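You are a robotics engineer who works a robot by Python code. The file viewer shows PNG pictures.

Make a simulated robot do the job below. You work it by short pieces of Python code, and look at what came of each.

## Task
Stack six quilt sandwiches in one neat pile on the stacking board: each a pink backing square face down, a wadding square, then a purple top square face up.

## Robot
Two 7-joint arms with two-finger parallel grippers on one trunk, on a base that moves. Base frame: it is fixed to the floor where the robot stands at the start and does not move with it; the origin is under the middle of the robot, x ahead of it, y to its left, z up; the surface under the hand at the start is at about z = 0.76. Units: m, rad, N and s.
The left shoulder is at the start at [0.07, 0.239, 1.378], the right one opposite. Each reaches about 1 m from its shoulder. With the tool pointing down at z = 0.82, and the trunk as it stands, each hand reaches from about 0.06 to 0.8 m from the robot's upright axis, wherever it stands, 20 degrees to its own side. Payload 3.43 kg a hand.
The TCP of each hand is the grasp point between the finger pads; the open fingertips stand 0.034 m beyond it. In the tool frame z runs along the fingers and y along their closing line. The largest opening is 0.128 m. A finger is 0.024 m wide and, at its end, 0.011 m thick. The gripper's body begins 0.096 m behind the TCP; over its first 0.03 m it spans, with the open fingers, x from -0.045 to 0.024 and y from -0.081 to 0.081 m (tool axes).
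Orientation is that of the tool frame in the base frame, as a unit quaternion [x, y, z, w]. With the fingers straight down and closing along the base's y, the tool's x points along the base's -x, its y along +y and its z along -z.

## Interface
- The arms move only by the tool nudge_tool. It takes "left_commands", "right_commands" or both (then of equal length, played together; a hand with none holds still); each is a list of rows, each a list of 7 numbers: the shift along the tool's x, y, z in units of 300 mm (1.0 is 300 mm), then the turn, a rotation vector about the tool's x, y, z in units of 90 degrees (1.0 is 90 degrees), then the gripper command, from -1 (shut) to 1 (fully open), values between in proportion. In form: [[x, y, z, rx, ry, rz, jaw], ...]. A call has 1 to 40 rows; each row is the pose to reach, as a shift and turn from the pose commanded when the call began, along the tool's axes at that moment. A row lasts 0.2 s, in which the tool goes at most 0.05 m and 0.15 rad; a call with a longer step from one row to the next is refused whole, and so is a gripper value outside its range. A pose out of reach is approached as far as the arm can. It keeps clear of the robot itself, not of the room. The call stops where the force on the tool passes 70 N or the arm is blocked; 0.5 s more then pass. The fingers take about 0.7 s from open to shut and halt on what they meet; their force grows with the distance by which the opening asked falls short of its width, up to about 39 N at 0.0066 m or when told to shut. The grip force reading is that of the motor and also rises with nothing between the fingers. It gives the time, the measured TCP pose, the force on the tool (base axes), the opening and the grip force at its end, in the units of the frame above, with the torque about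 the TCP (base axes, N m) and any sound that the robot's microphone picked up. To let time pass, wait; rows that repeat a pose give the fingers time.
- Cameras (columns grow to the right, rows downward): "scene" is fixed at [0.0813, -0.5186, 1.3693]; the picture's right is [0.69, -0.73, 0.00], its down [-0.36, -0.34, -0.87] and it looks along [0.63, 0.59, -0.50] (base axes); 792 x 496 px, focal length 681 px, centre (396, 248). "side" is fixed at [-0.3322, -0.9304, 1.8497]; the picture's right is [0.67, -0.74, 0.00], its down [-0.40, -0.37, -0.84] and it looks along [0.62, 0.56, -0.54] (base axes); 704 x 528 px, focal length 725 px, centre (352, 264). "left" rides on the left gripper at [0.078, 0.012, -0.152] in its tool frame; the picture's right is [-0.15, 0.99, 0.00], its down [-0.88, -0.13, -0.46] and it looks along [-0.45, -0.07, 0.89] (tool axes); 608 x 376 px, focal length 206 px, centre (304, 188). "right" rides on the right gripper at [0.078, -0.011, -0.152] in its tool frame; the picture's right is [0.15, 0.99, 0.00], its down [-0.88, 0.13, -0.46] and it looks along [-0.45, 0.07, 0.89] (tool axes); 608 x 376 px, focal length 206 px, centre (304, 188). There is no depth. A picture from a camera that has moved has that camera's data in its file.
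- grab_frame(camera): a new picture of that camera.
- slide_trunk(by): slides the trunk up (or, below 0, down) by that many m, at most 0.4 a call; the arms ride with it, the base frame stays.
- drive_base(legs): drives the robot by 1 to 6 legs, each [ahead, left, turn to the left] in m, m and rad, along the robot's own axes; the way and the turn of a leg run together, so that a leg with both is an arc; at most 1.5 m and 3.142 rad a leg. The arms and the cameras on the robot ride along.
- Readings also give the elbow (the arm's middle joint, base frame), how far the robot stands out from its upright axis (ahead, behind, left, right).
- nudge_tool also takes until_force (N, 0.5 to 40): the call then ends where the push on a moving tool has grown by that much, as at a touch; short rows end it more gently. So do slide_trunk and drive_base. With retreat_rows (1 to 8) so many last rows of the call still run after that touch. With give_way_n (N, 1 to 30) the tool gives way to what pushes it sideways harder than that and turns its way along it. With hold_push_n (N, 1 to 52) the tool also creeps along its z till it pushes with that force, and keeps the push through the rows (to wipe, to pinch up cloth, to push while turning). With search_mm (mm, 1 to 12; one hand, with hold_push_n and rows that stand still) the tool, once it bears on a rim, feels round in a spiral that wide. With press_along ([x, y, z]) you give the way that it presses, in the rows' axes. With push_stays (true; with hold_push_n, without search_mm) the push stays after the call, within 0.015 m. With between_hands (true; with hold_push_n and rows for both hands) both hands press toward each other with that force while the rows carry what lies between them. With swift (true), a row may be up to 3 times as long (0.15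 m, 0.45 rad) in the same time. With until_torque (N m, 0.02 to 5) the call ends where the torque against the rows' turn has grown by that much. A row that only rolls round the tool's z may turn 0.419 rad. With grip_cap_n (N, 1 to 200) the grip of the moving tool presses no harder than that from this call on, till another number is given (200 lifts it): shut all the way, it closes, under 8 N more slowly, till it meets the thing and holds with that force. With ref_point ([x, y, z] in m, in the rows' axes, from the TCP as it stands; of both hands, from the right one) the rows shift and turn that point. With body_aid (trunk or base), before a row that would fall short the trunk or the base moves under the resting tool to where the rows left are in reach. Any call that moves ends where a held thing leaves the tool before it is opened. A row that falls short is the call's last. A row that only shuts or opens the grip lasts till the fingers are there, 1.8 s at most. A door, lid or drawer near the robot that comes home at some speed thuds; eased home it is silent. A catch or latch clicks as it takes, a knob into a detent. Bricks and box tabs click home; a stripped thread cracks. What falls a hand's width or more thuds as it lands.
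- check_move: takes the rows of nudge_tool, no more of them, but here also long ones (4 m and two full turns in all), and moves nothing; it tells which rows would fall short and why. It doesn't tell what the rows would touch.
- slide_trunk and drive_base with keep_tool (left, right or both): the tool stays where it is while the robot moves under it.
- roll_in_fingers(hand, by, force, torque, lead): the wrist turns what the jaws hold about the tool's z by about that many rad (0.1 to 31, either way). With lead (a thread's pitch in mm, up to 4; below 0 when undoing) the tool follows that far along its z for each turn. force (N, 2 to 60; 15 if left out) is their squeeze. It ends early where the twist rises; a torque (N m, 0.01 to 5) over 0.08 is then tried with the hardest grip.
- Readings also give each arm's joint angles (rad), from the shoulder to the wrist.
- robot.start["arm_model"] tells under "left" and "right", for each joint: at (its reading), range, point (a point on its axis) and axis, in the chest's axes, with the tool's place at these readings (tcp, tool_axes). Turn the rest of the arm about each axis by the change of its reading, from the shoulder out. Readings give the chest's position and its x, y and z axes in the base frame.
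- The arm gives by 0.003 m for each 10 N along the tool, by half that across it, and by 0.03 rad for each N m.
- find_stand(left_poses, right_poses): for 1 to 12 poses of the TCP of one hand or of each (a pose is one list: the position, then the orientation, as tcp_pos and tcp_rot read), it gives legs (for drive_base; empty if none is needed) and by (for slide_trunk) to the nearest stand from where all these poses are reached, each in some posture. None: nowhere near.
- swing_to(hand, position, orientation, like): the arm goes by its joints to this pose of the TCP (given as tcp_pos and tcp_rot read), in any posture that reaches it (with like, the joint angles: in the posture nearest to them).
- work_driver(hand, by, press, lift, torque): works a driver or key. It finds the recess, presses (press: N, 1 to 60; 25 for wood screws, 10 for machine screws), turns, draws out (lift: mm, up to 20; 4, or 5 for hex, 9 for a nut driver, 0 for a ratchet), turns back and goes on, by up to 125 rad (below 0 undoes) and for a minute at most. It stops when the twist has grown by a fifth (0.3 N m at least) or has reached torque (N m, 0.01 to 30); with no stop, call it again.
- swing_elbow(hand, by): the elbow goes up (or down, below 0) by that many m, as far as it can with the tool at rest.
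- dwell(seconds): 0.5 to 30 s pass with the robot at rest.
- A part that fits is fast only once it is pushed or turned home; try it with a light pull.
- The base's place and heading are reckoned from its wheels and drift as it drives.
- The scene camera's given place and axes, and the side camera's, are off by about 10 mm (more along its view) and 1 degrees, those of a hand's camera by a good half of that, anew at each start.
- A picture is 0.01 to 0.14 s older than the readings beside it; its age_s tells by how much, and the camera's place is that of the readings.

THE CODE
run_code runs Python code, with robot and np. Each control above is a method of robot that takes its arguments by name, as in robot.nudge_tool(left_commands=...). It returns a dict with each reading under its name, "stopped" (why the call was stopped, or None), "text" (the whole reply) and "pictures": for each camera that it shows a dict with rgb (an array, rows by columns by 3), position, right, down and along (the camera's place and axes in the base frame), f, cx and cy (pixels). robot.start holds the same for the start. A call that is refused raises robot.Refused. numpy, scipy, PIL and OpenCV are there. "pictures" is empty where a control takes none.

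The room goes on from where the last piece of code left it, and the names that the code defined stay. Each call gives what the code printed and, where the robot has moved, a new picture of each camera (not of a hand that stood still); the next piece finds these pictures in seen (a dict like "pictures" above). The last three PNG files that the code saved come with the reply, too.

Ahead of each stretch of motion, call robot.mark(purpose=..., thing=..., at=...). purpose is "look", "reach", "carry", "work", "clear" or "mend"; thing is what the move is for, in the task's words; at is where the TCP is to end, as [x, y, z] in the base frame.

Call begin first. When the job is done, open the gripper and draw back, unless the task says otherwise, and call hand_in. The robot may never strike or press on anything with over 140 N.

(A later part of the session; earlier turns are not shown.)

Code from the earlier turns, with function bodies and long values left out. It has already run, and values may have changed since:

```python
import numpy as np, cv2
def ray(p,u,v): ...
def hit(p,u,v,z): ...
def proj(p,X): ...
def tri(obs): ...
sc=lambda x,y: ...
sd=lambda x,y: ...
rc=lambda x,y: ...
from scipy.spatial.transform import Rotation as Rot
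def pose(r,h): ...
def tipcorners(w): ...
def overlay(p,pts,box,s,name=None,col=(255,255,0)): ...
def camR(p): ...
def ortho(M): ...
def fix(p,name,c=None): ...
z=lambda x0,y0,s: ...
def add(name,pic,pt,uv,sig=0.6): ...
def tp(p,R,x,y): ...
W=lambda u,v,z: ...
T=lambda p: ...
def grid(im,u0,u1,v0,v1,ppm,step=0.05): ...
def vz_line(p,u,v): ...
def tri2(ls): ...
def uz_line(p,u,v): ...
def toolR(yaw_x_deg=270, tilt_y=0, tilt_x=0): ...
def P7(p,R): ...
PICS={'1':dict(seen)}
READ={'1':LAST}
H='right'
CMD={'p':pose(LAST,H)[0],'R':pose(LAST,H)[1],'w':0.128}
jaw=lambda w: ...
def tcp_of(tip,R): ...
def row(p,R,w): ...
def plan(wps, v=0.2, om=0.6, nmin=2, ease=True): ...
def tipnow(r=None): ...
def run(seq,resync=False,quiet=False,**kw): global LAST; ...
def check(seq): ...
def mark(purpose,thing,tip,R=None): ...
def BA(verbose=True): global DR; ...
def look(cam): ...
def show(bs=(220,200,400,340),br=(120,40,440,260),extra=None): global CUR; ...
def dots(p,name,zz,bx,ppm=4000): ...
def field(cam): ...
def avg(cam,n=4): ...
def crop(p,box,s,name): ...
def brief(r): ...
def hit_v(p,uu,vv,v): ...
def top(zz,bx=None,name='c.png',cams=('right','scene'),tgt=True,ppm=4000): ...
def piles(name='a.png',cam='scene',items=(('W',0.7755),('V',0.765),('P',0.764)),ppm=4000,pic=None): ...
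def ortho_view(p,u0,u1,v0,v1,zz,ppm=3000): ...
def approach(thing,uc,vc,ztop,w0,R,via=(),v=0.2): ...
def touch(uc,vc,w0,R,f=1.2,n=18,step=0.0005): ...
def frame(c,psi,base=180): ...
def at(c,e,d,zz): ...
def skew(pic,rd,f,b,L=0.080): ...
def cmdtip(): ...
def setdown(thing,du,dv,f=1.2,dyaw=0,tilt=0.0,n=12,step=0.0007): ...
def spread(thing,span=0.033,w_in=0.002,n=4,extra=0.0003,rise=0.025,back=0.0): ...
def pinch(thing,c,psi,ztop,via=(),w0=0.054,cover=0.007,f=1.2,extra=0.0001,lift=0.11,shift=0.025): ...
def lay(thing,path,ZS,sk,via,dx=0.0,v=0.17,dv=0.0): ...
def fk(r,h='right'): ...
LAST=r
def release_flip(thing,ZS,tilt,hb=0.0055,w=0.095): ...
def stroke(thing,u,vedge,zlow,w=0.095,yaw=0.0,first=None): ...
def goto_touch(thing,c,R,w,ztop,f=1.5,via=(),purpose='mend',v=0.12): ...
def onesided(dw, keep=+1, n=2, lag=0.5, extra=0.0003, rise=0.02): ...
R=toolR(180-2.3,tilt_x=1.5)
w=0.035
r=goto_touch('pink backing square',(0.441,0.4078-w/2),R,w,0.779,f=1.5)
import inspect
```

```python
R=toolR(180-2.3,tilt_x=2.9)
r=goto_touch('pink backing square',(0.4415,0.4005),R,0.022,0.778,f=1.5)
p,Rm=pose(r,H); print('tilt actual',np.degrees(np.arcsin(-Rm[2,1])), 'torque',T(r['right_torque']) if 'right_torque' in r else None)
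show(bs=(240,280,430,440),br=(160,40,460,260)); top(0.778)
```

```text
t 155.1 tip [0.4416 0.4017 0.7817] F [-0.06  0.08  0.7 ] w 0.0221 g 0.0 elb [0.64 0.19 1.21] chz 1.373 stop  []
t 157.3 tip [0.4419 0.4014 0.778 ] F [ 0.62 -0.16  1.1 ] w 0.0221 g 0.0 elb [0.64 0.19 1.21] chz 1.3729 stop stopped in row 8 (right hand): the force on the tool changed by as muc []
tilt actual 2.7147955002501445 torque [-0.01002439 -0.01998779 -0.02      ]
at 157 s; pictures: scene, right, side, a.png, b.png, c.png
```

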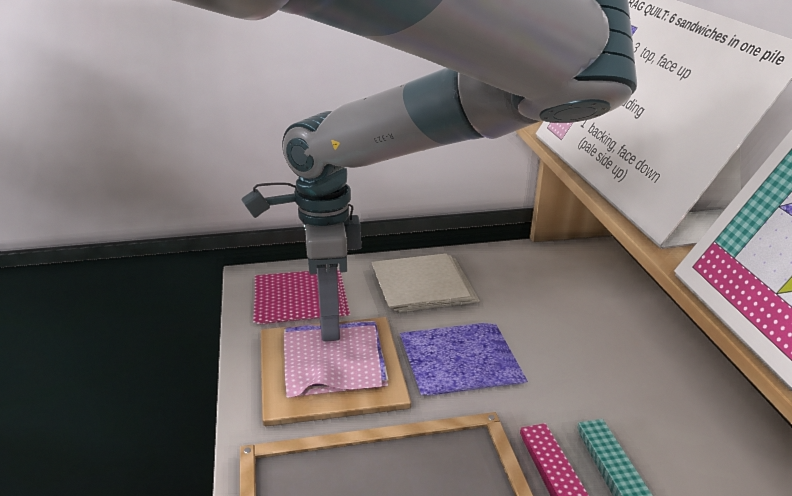

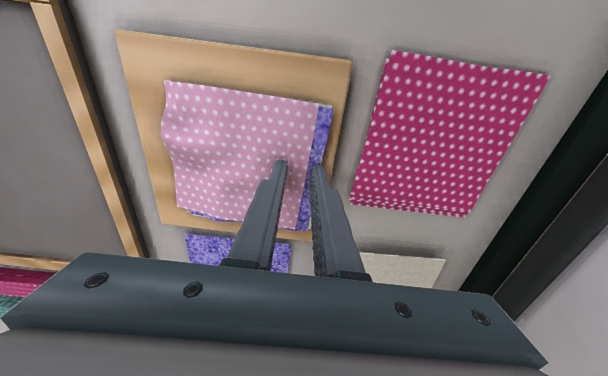

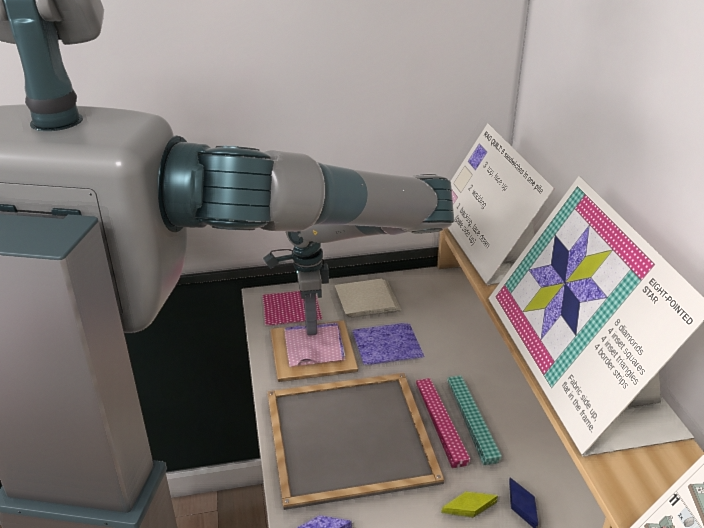

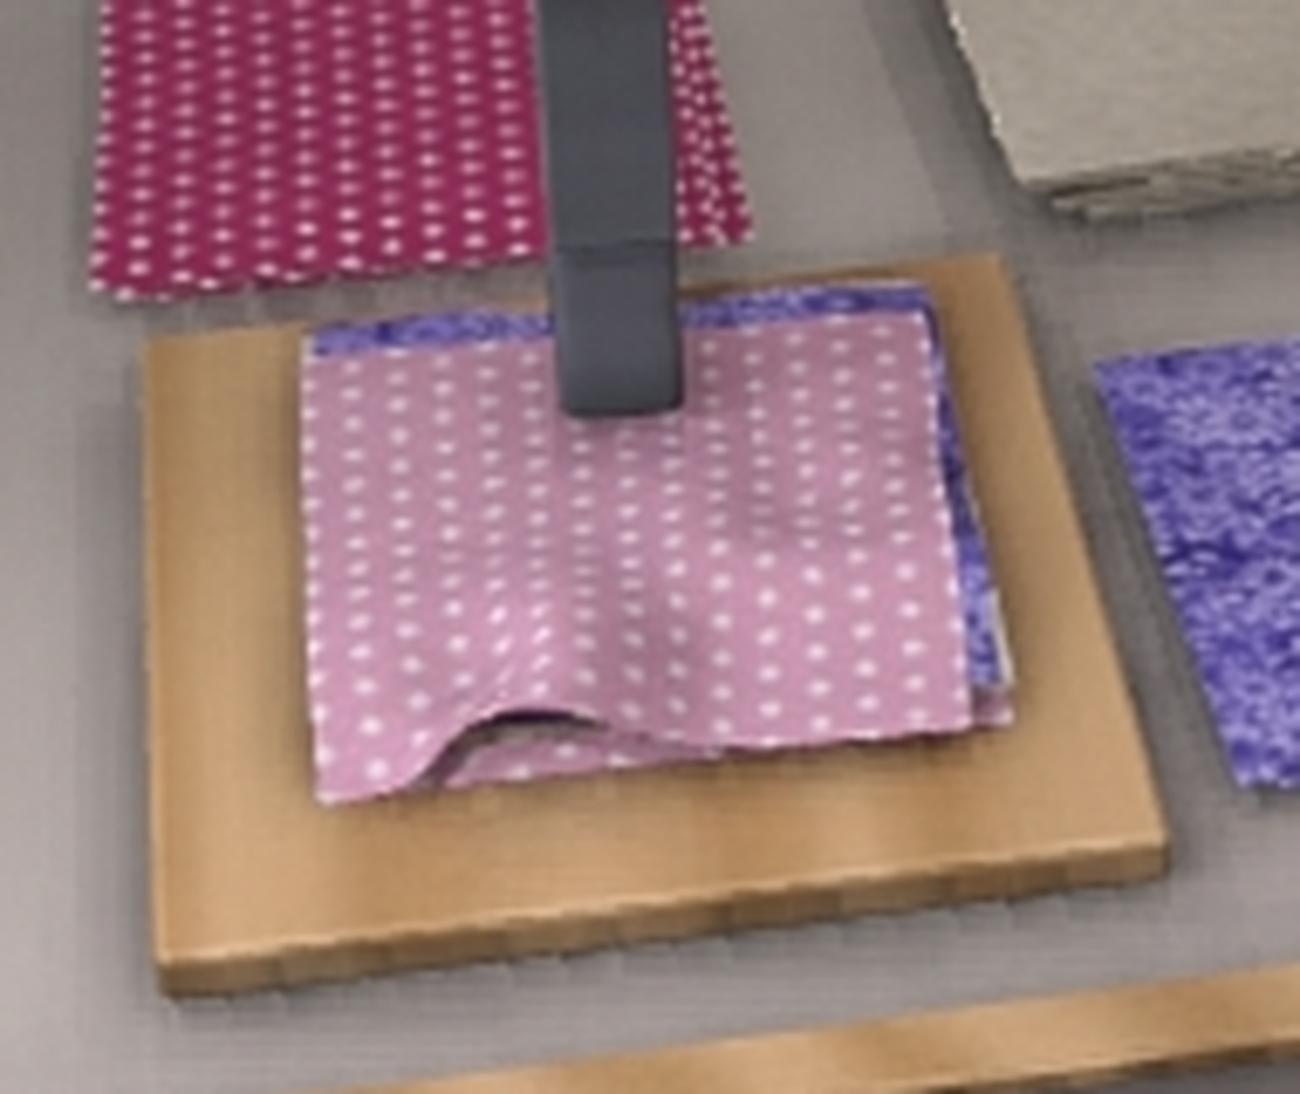

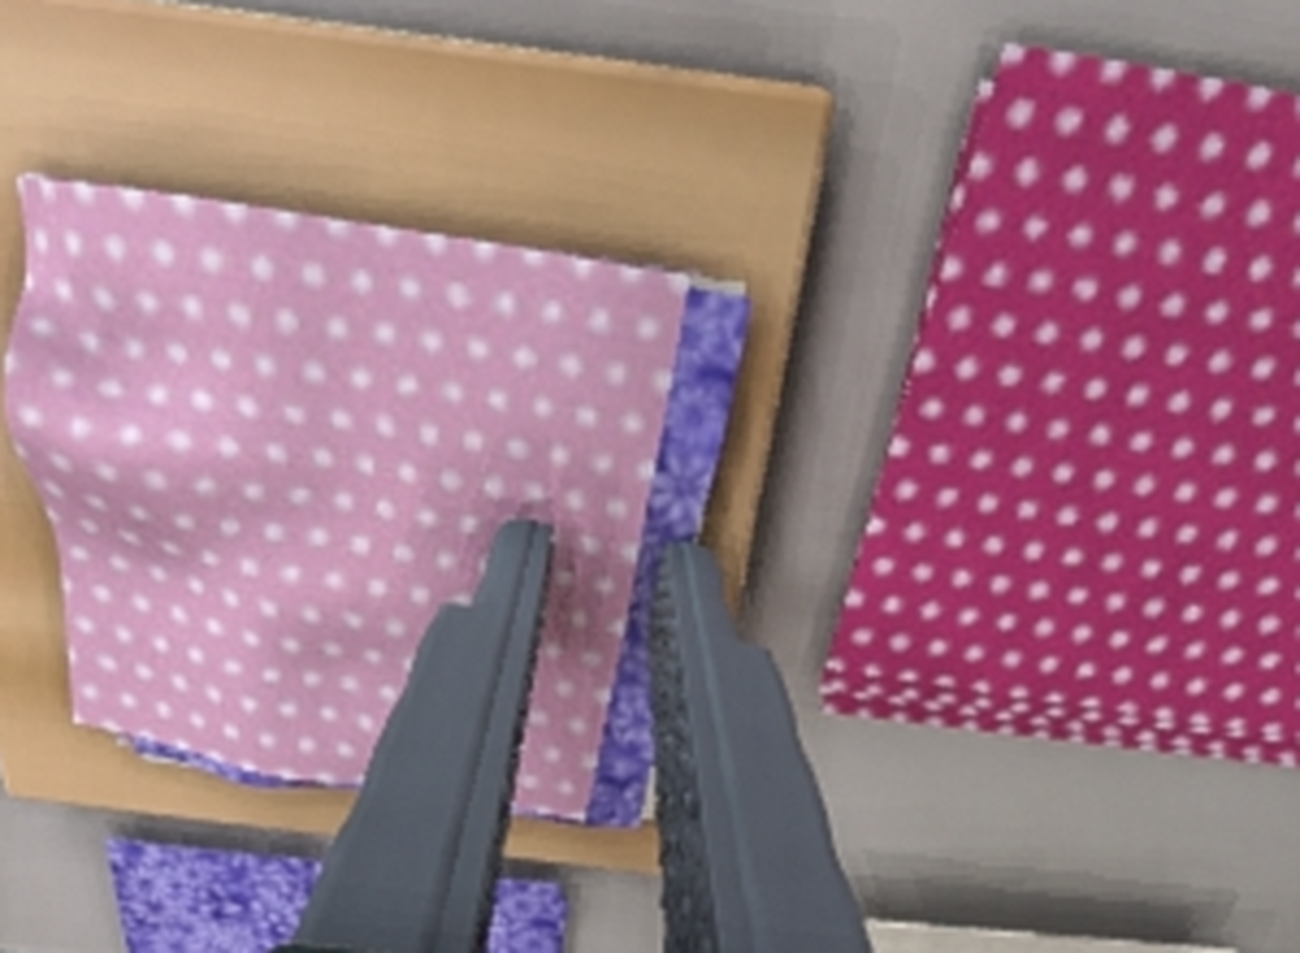

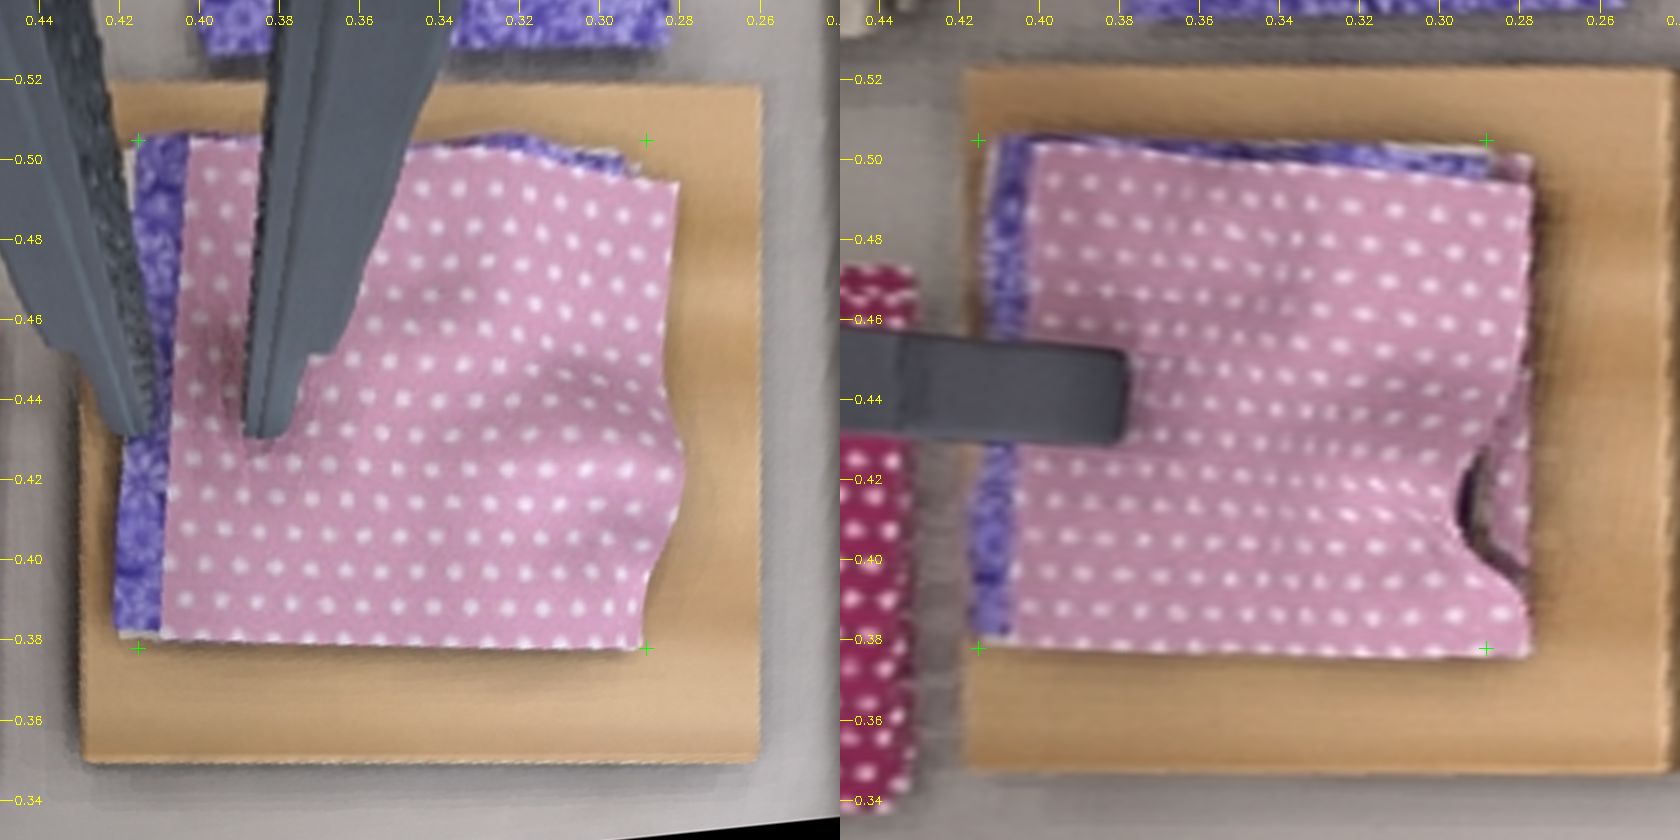

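```python
mark('mend','pink backing square',cmdtip()+[0,-0.0035,0.015])
r=onesided(-0.0072,keep=-1,n=2,lag=0,extra=0.0005,rise=0.018)
show(bs=(240,280,430,440),br=(160,40,460,260)); top(0.778)
```

```text
t 159.0 tip [0.4418 0.3976 0.7953] F [-0.1  0.3  0.5] w 0.0142 g 0.1 elb [0.65 0.18 1.21] chz 1.3729 stop  []
at 159 s; pictures: scene, right, side, a.png, b.png, c.png
```

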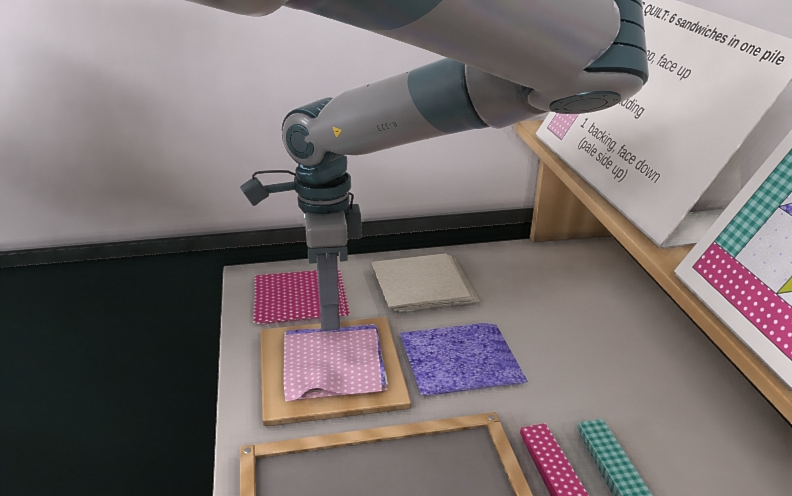

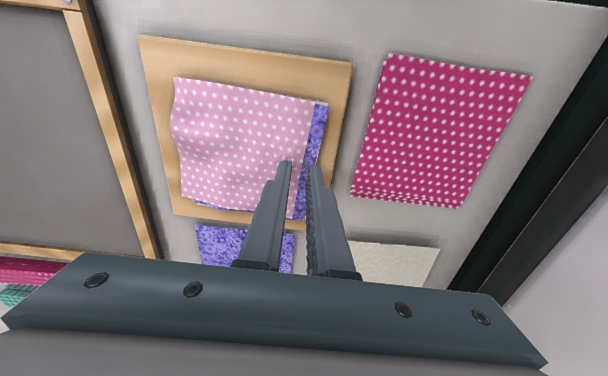

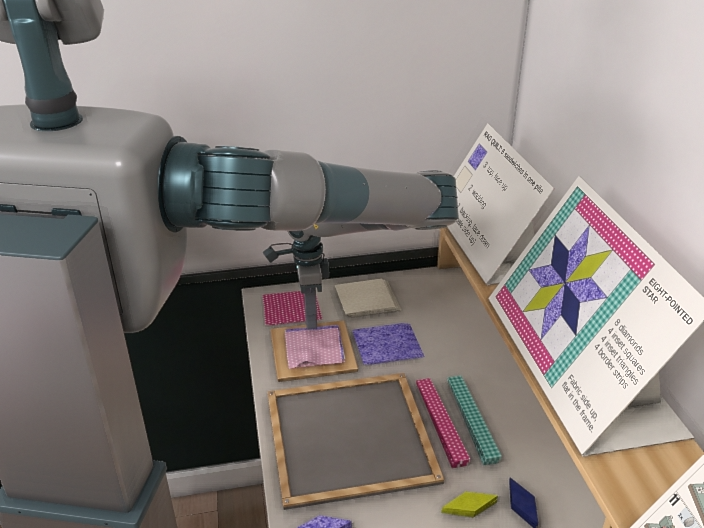

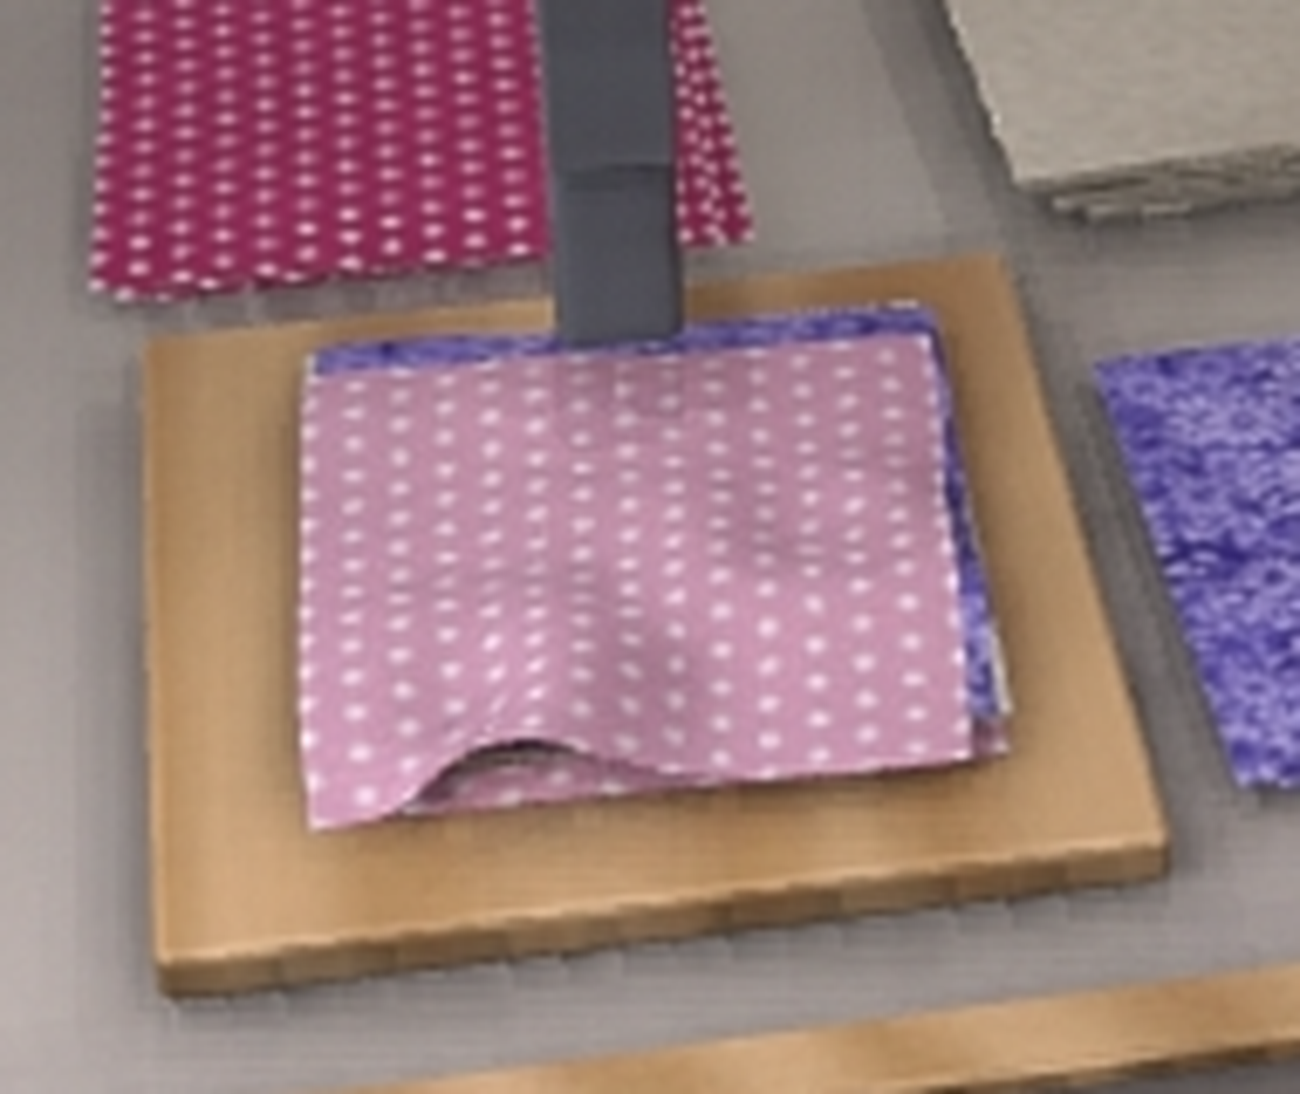

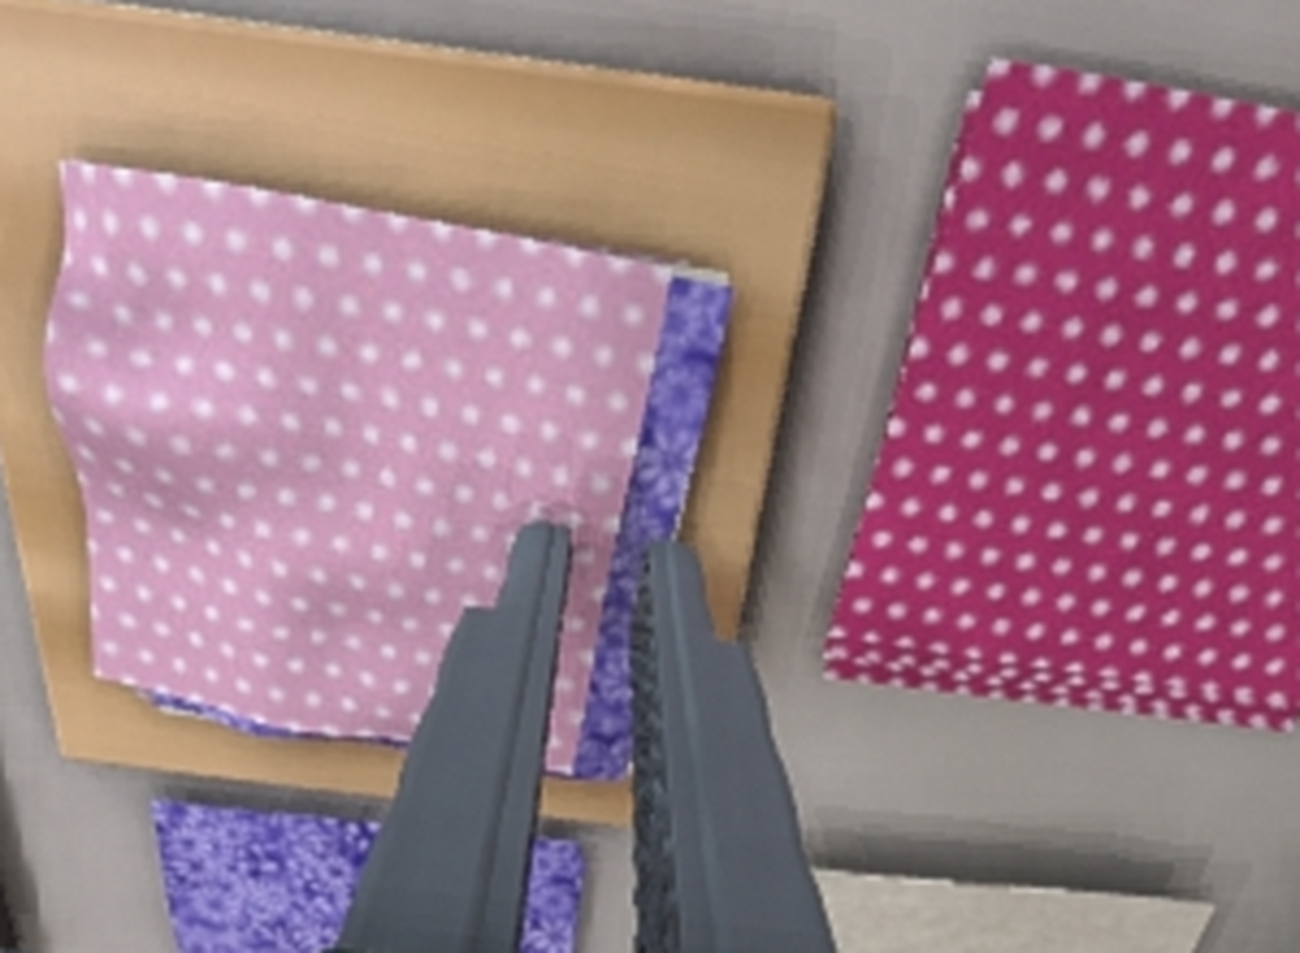

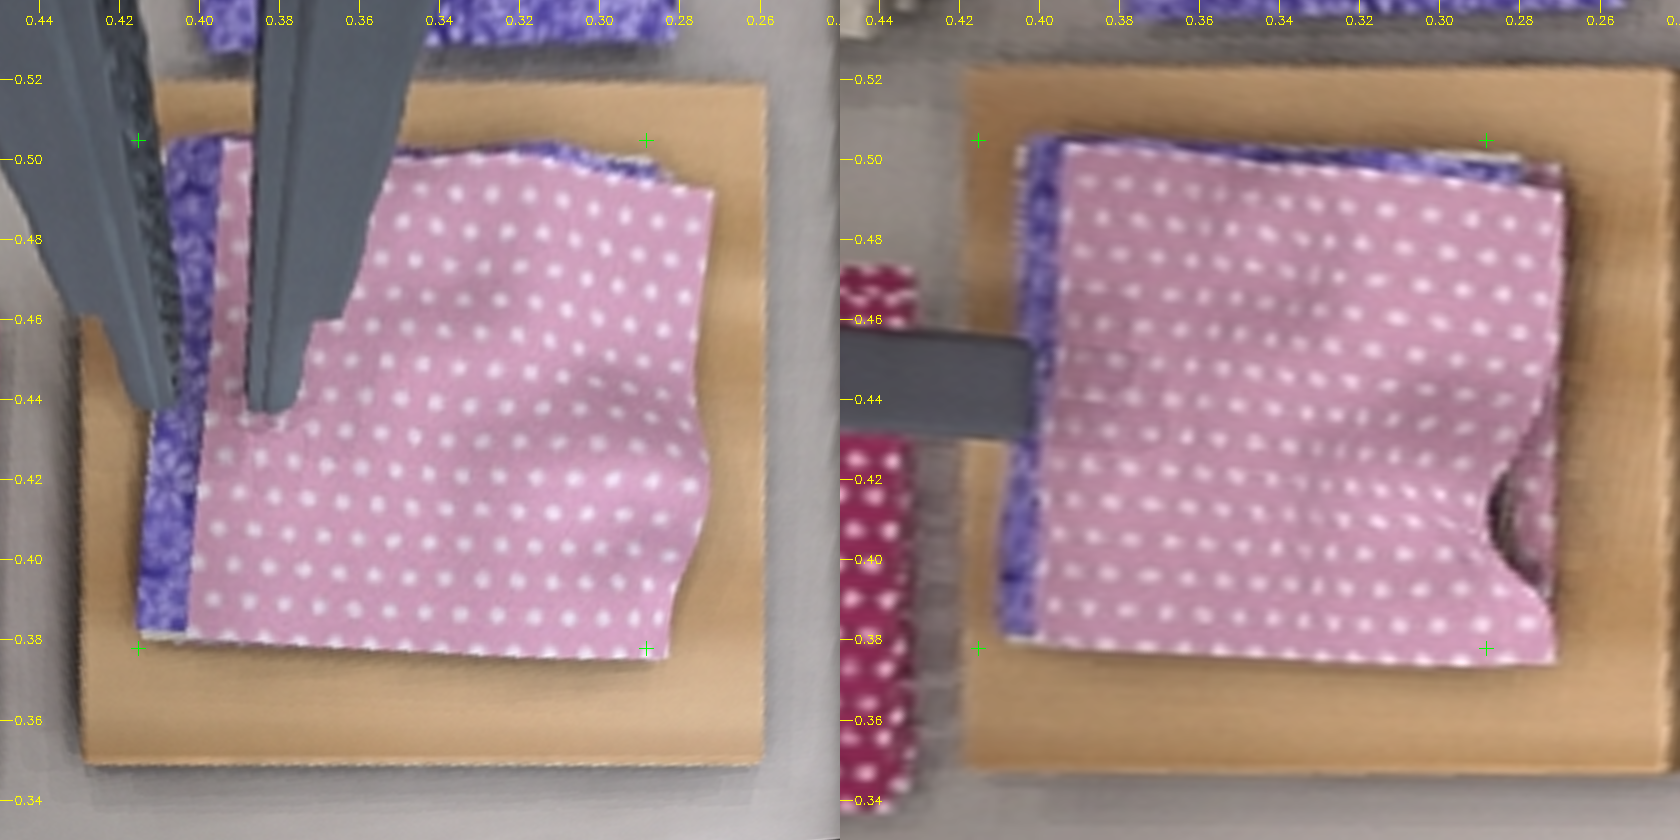

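```python
UC,VC,PSI=0.4405,0.345,-3.0
R=toolR(270-3)
print('free',T(LAST['right_torque']),T(LAST['right_force']))
r=goto_touch('pink backing square',(0.4245,0.298),R,0.070,0.7785,f=2.5,via=[((0.435,0.36,0.81),toolR(215),0.04),((0.426,0.305,0.803),toolR(260),0.068)])
def tilt(r):
    p,Rm=pose(r,H); return np.degrees(np.arcsin(-Rm[2,1])).round(2), np.degrees(np.arcsin(-Rm[2,0])).round(2)
print('tilt actual',tilt(r), 'torque',T(r['right_torque']), r['right_joints'] if 'right_joints' in r else list(r.keys()))
show(bs=(240,280,430,440),br=(160,20,460,260)); top(0.778)
```

```text
free [-0.00800731 -0.00599024  0.        ] [-0.09963394  0.30012177  0.5       ]
t 162.4 tip [0.424  0.2968 0.782 ] F [ 0.3 -0.4 -0.3] w 0.0695 g 0.0 elb [0.67 0.16 1.25] chz 1.3734 stop  []
t 164.7 tip [0.4253 0.2988 0.7776] F [ 0.64 -0.52  0.2 ] w 0.0695 g 0.0 elb [0.67 0.16 1.25] chz 1.3734 stop stopped in row 9 (right hand): the force on the tool changed by as muc []
tilt actual (np.float64(-0.26), np.float64(-0.01)) torque [0.04003657 0.02995118 0.03      ] ['stopped', 'text', 'time_s', 'left_tcp_pos', 'left_tcp_rot', 'left_force', 'left_torque', 'left_width', 'left_gripper_force', 'left_joint angles', 'left_elbow', 'right_tcp_pos', 'right_tcp_rot', 'right_force', 'right_torque', 'right_width', 'right_gripper_force', 'right_joint angles', 'right_elbow', "right joints allow a turn about the tool's z of", 'trunk travel left (down, up)', 'robot x, y, heading', 'stands out', 'chest position', 'chest axes', 'stopped in row 9 (right hand)', 'pictures']
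at 165 s; pictures: scene, right, side, a.png, b.png, c.png
```

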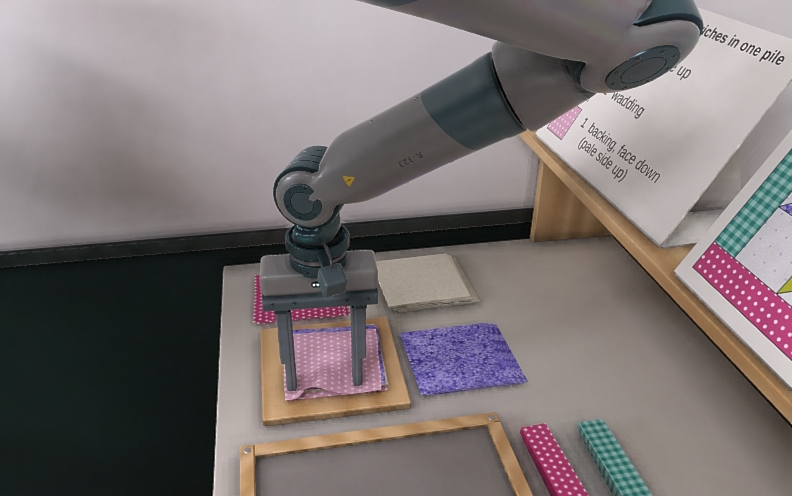

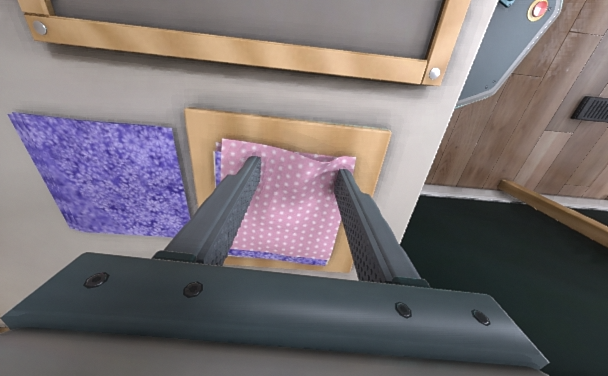

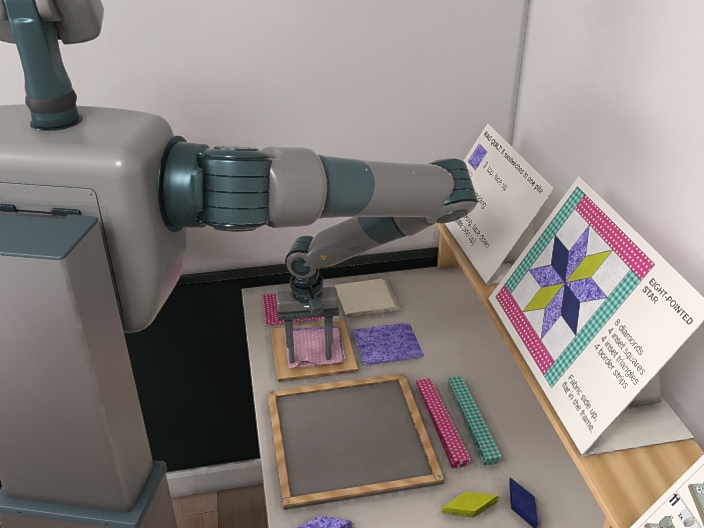

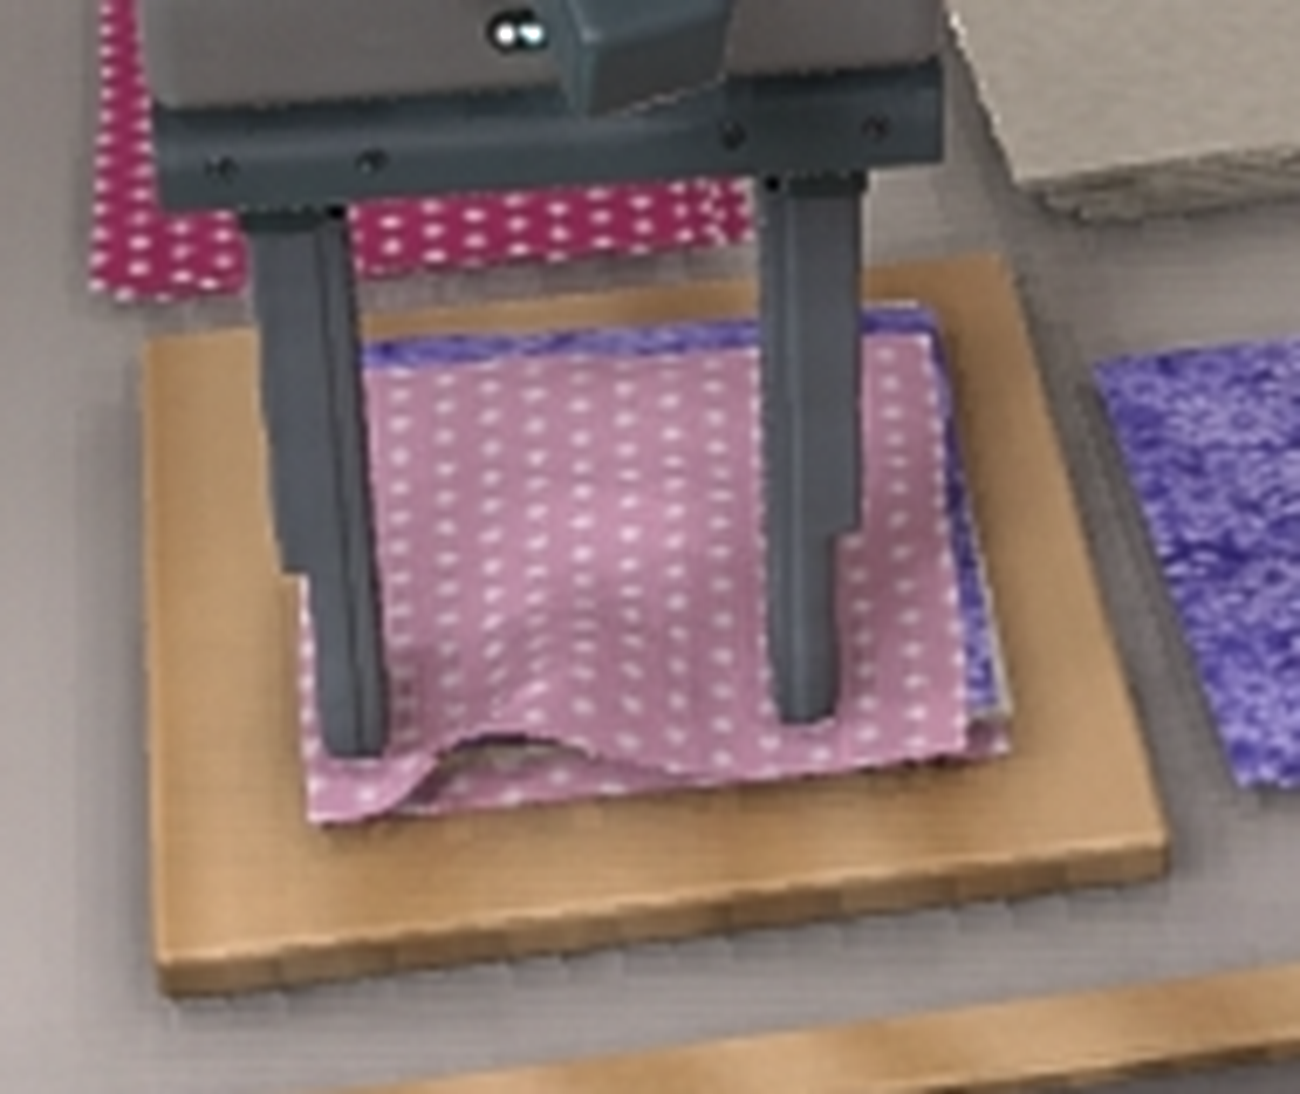

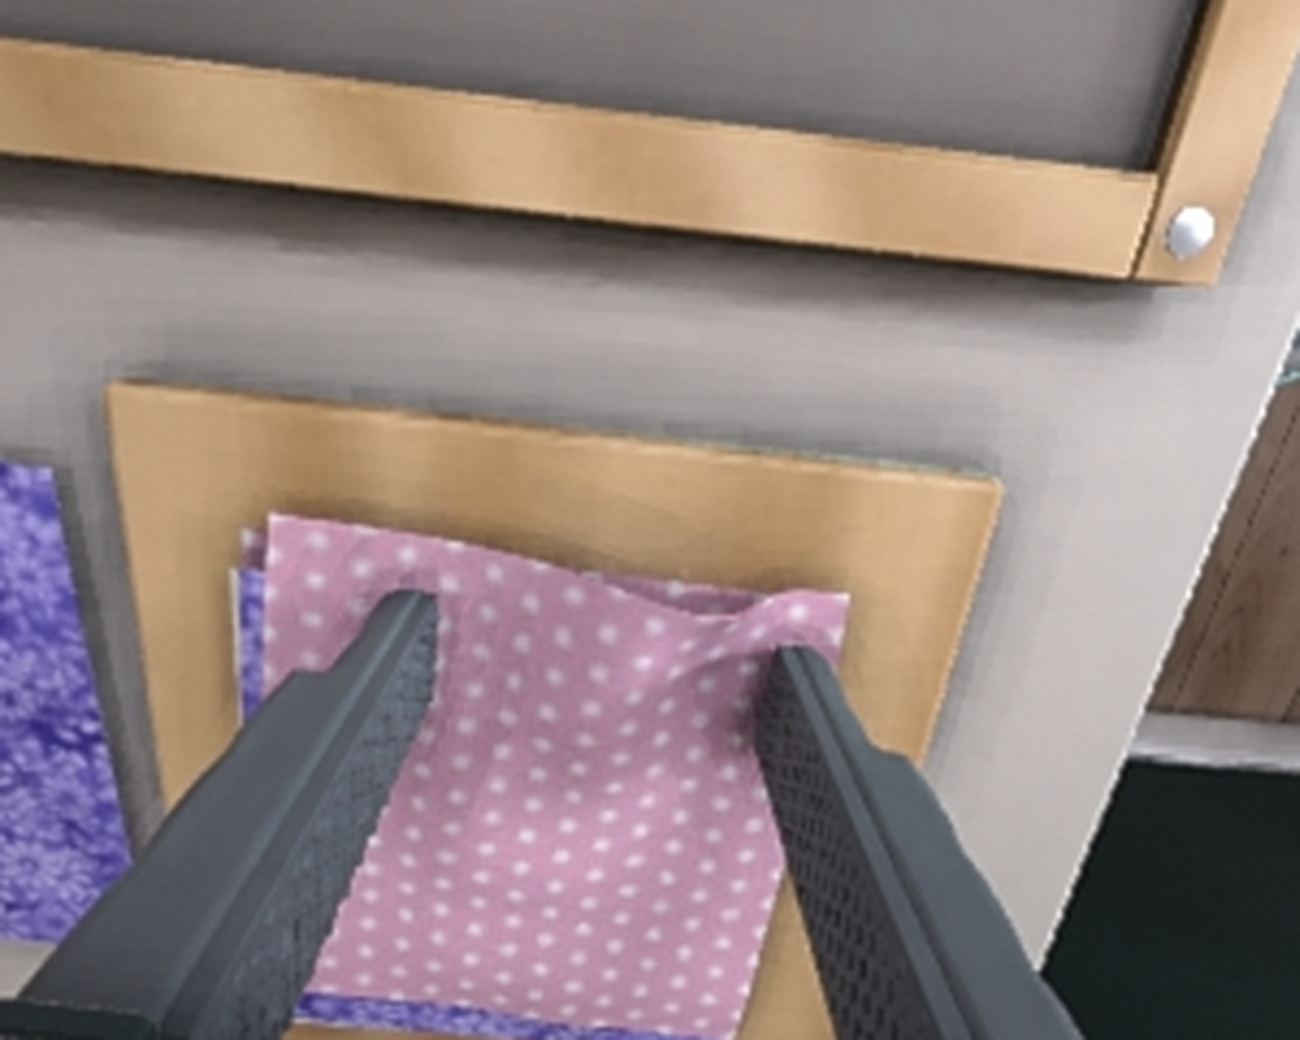

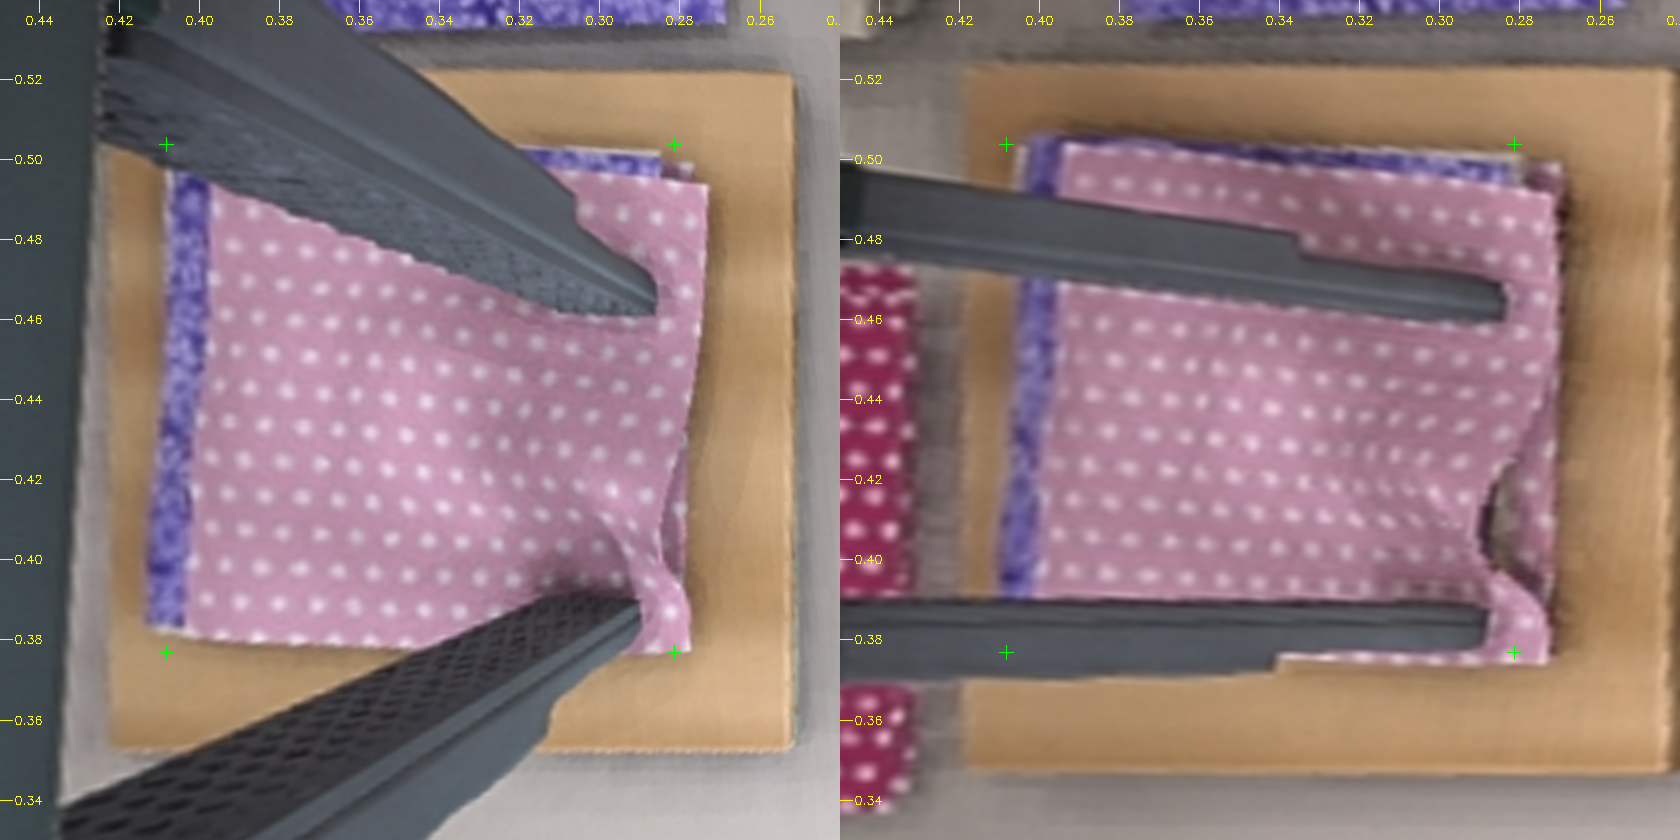

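```python
def press(dz,dtilt=0.0,n=3):
    t0=cmdtip(); Q=CMD['R']@Rot.from_euler('x',dtilt,degrees=True).as_matrix()
    r=run([(tcp_of(t0+[0,0,-dz],Q),Q,CMD['w'])]*n)
    Rm=pose(r,H)[1]; print('tilt',tilt(r),'tool F',(Rm.T@np.array(r['right_force'])).round(2),'tool torque',(Rm.T@np.array(r['right_torque'])).round(3)); return r
mark('mend','pink backing square',cmdtip()+[0.0045,0,-0.001])
r=press(0.001,0.3,2)
```

```text
t 165.3 tip [0.4254 0.2989 0.7774] F [-0.06  0.08  1.4 ] w 0.0695 g 0.0 elb [0.67 0.17 1.24] chz 1.3745 stop  []
tilt (np.float64(0.26), np.float64(0.01)) tool F [-0.08  0.06 -1.4 ] tool torque [ 0.003 -0.028 -0.02 ]
at 165 s; pictures: scene, side
```

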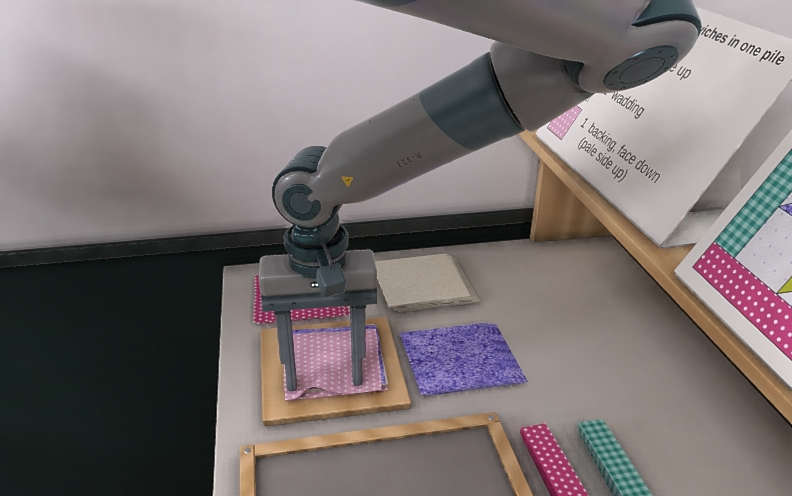

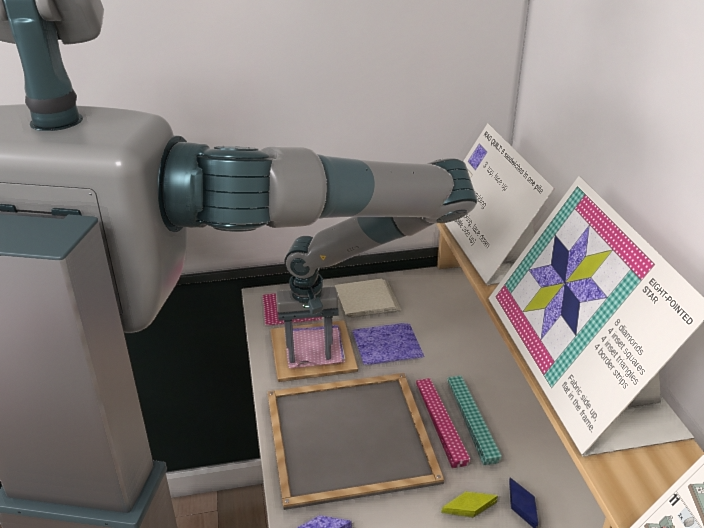

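```python
r=onesided(0.0099,keep=+1,n=3,lag=0,extra=0.0003,rise=0.02)
show(bs=(240,280,430,440),br=(160,20,460,260)); top(0.778)
```

```text
t 167.2 tip [0.4303 0.2986 0.7977] F [ 0.22 -0.46 -0.2 ] w 0.0803 g 0.1 elb [0.67 0.16 1.26] chz 1.3745 stop  []
at 167 s; pictures: scene, right, side, a.png, b.png, c.png
```

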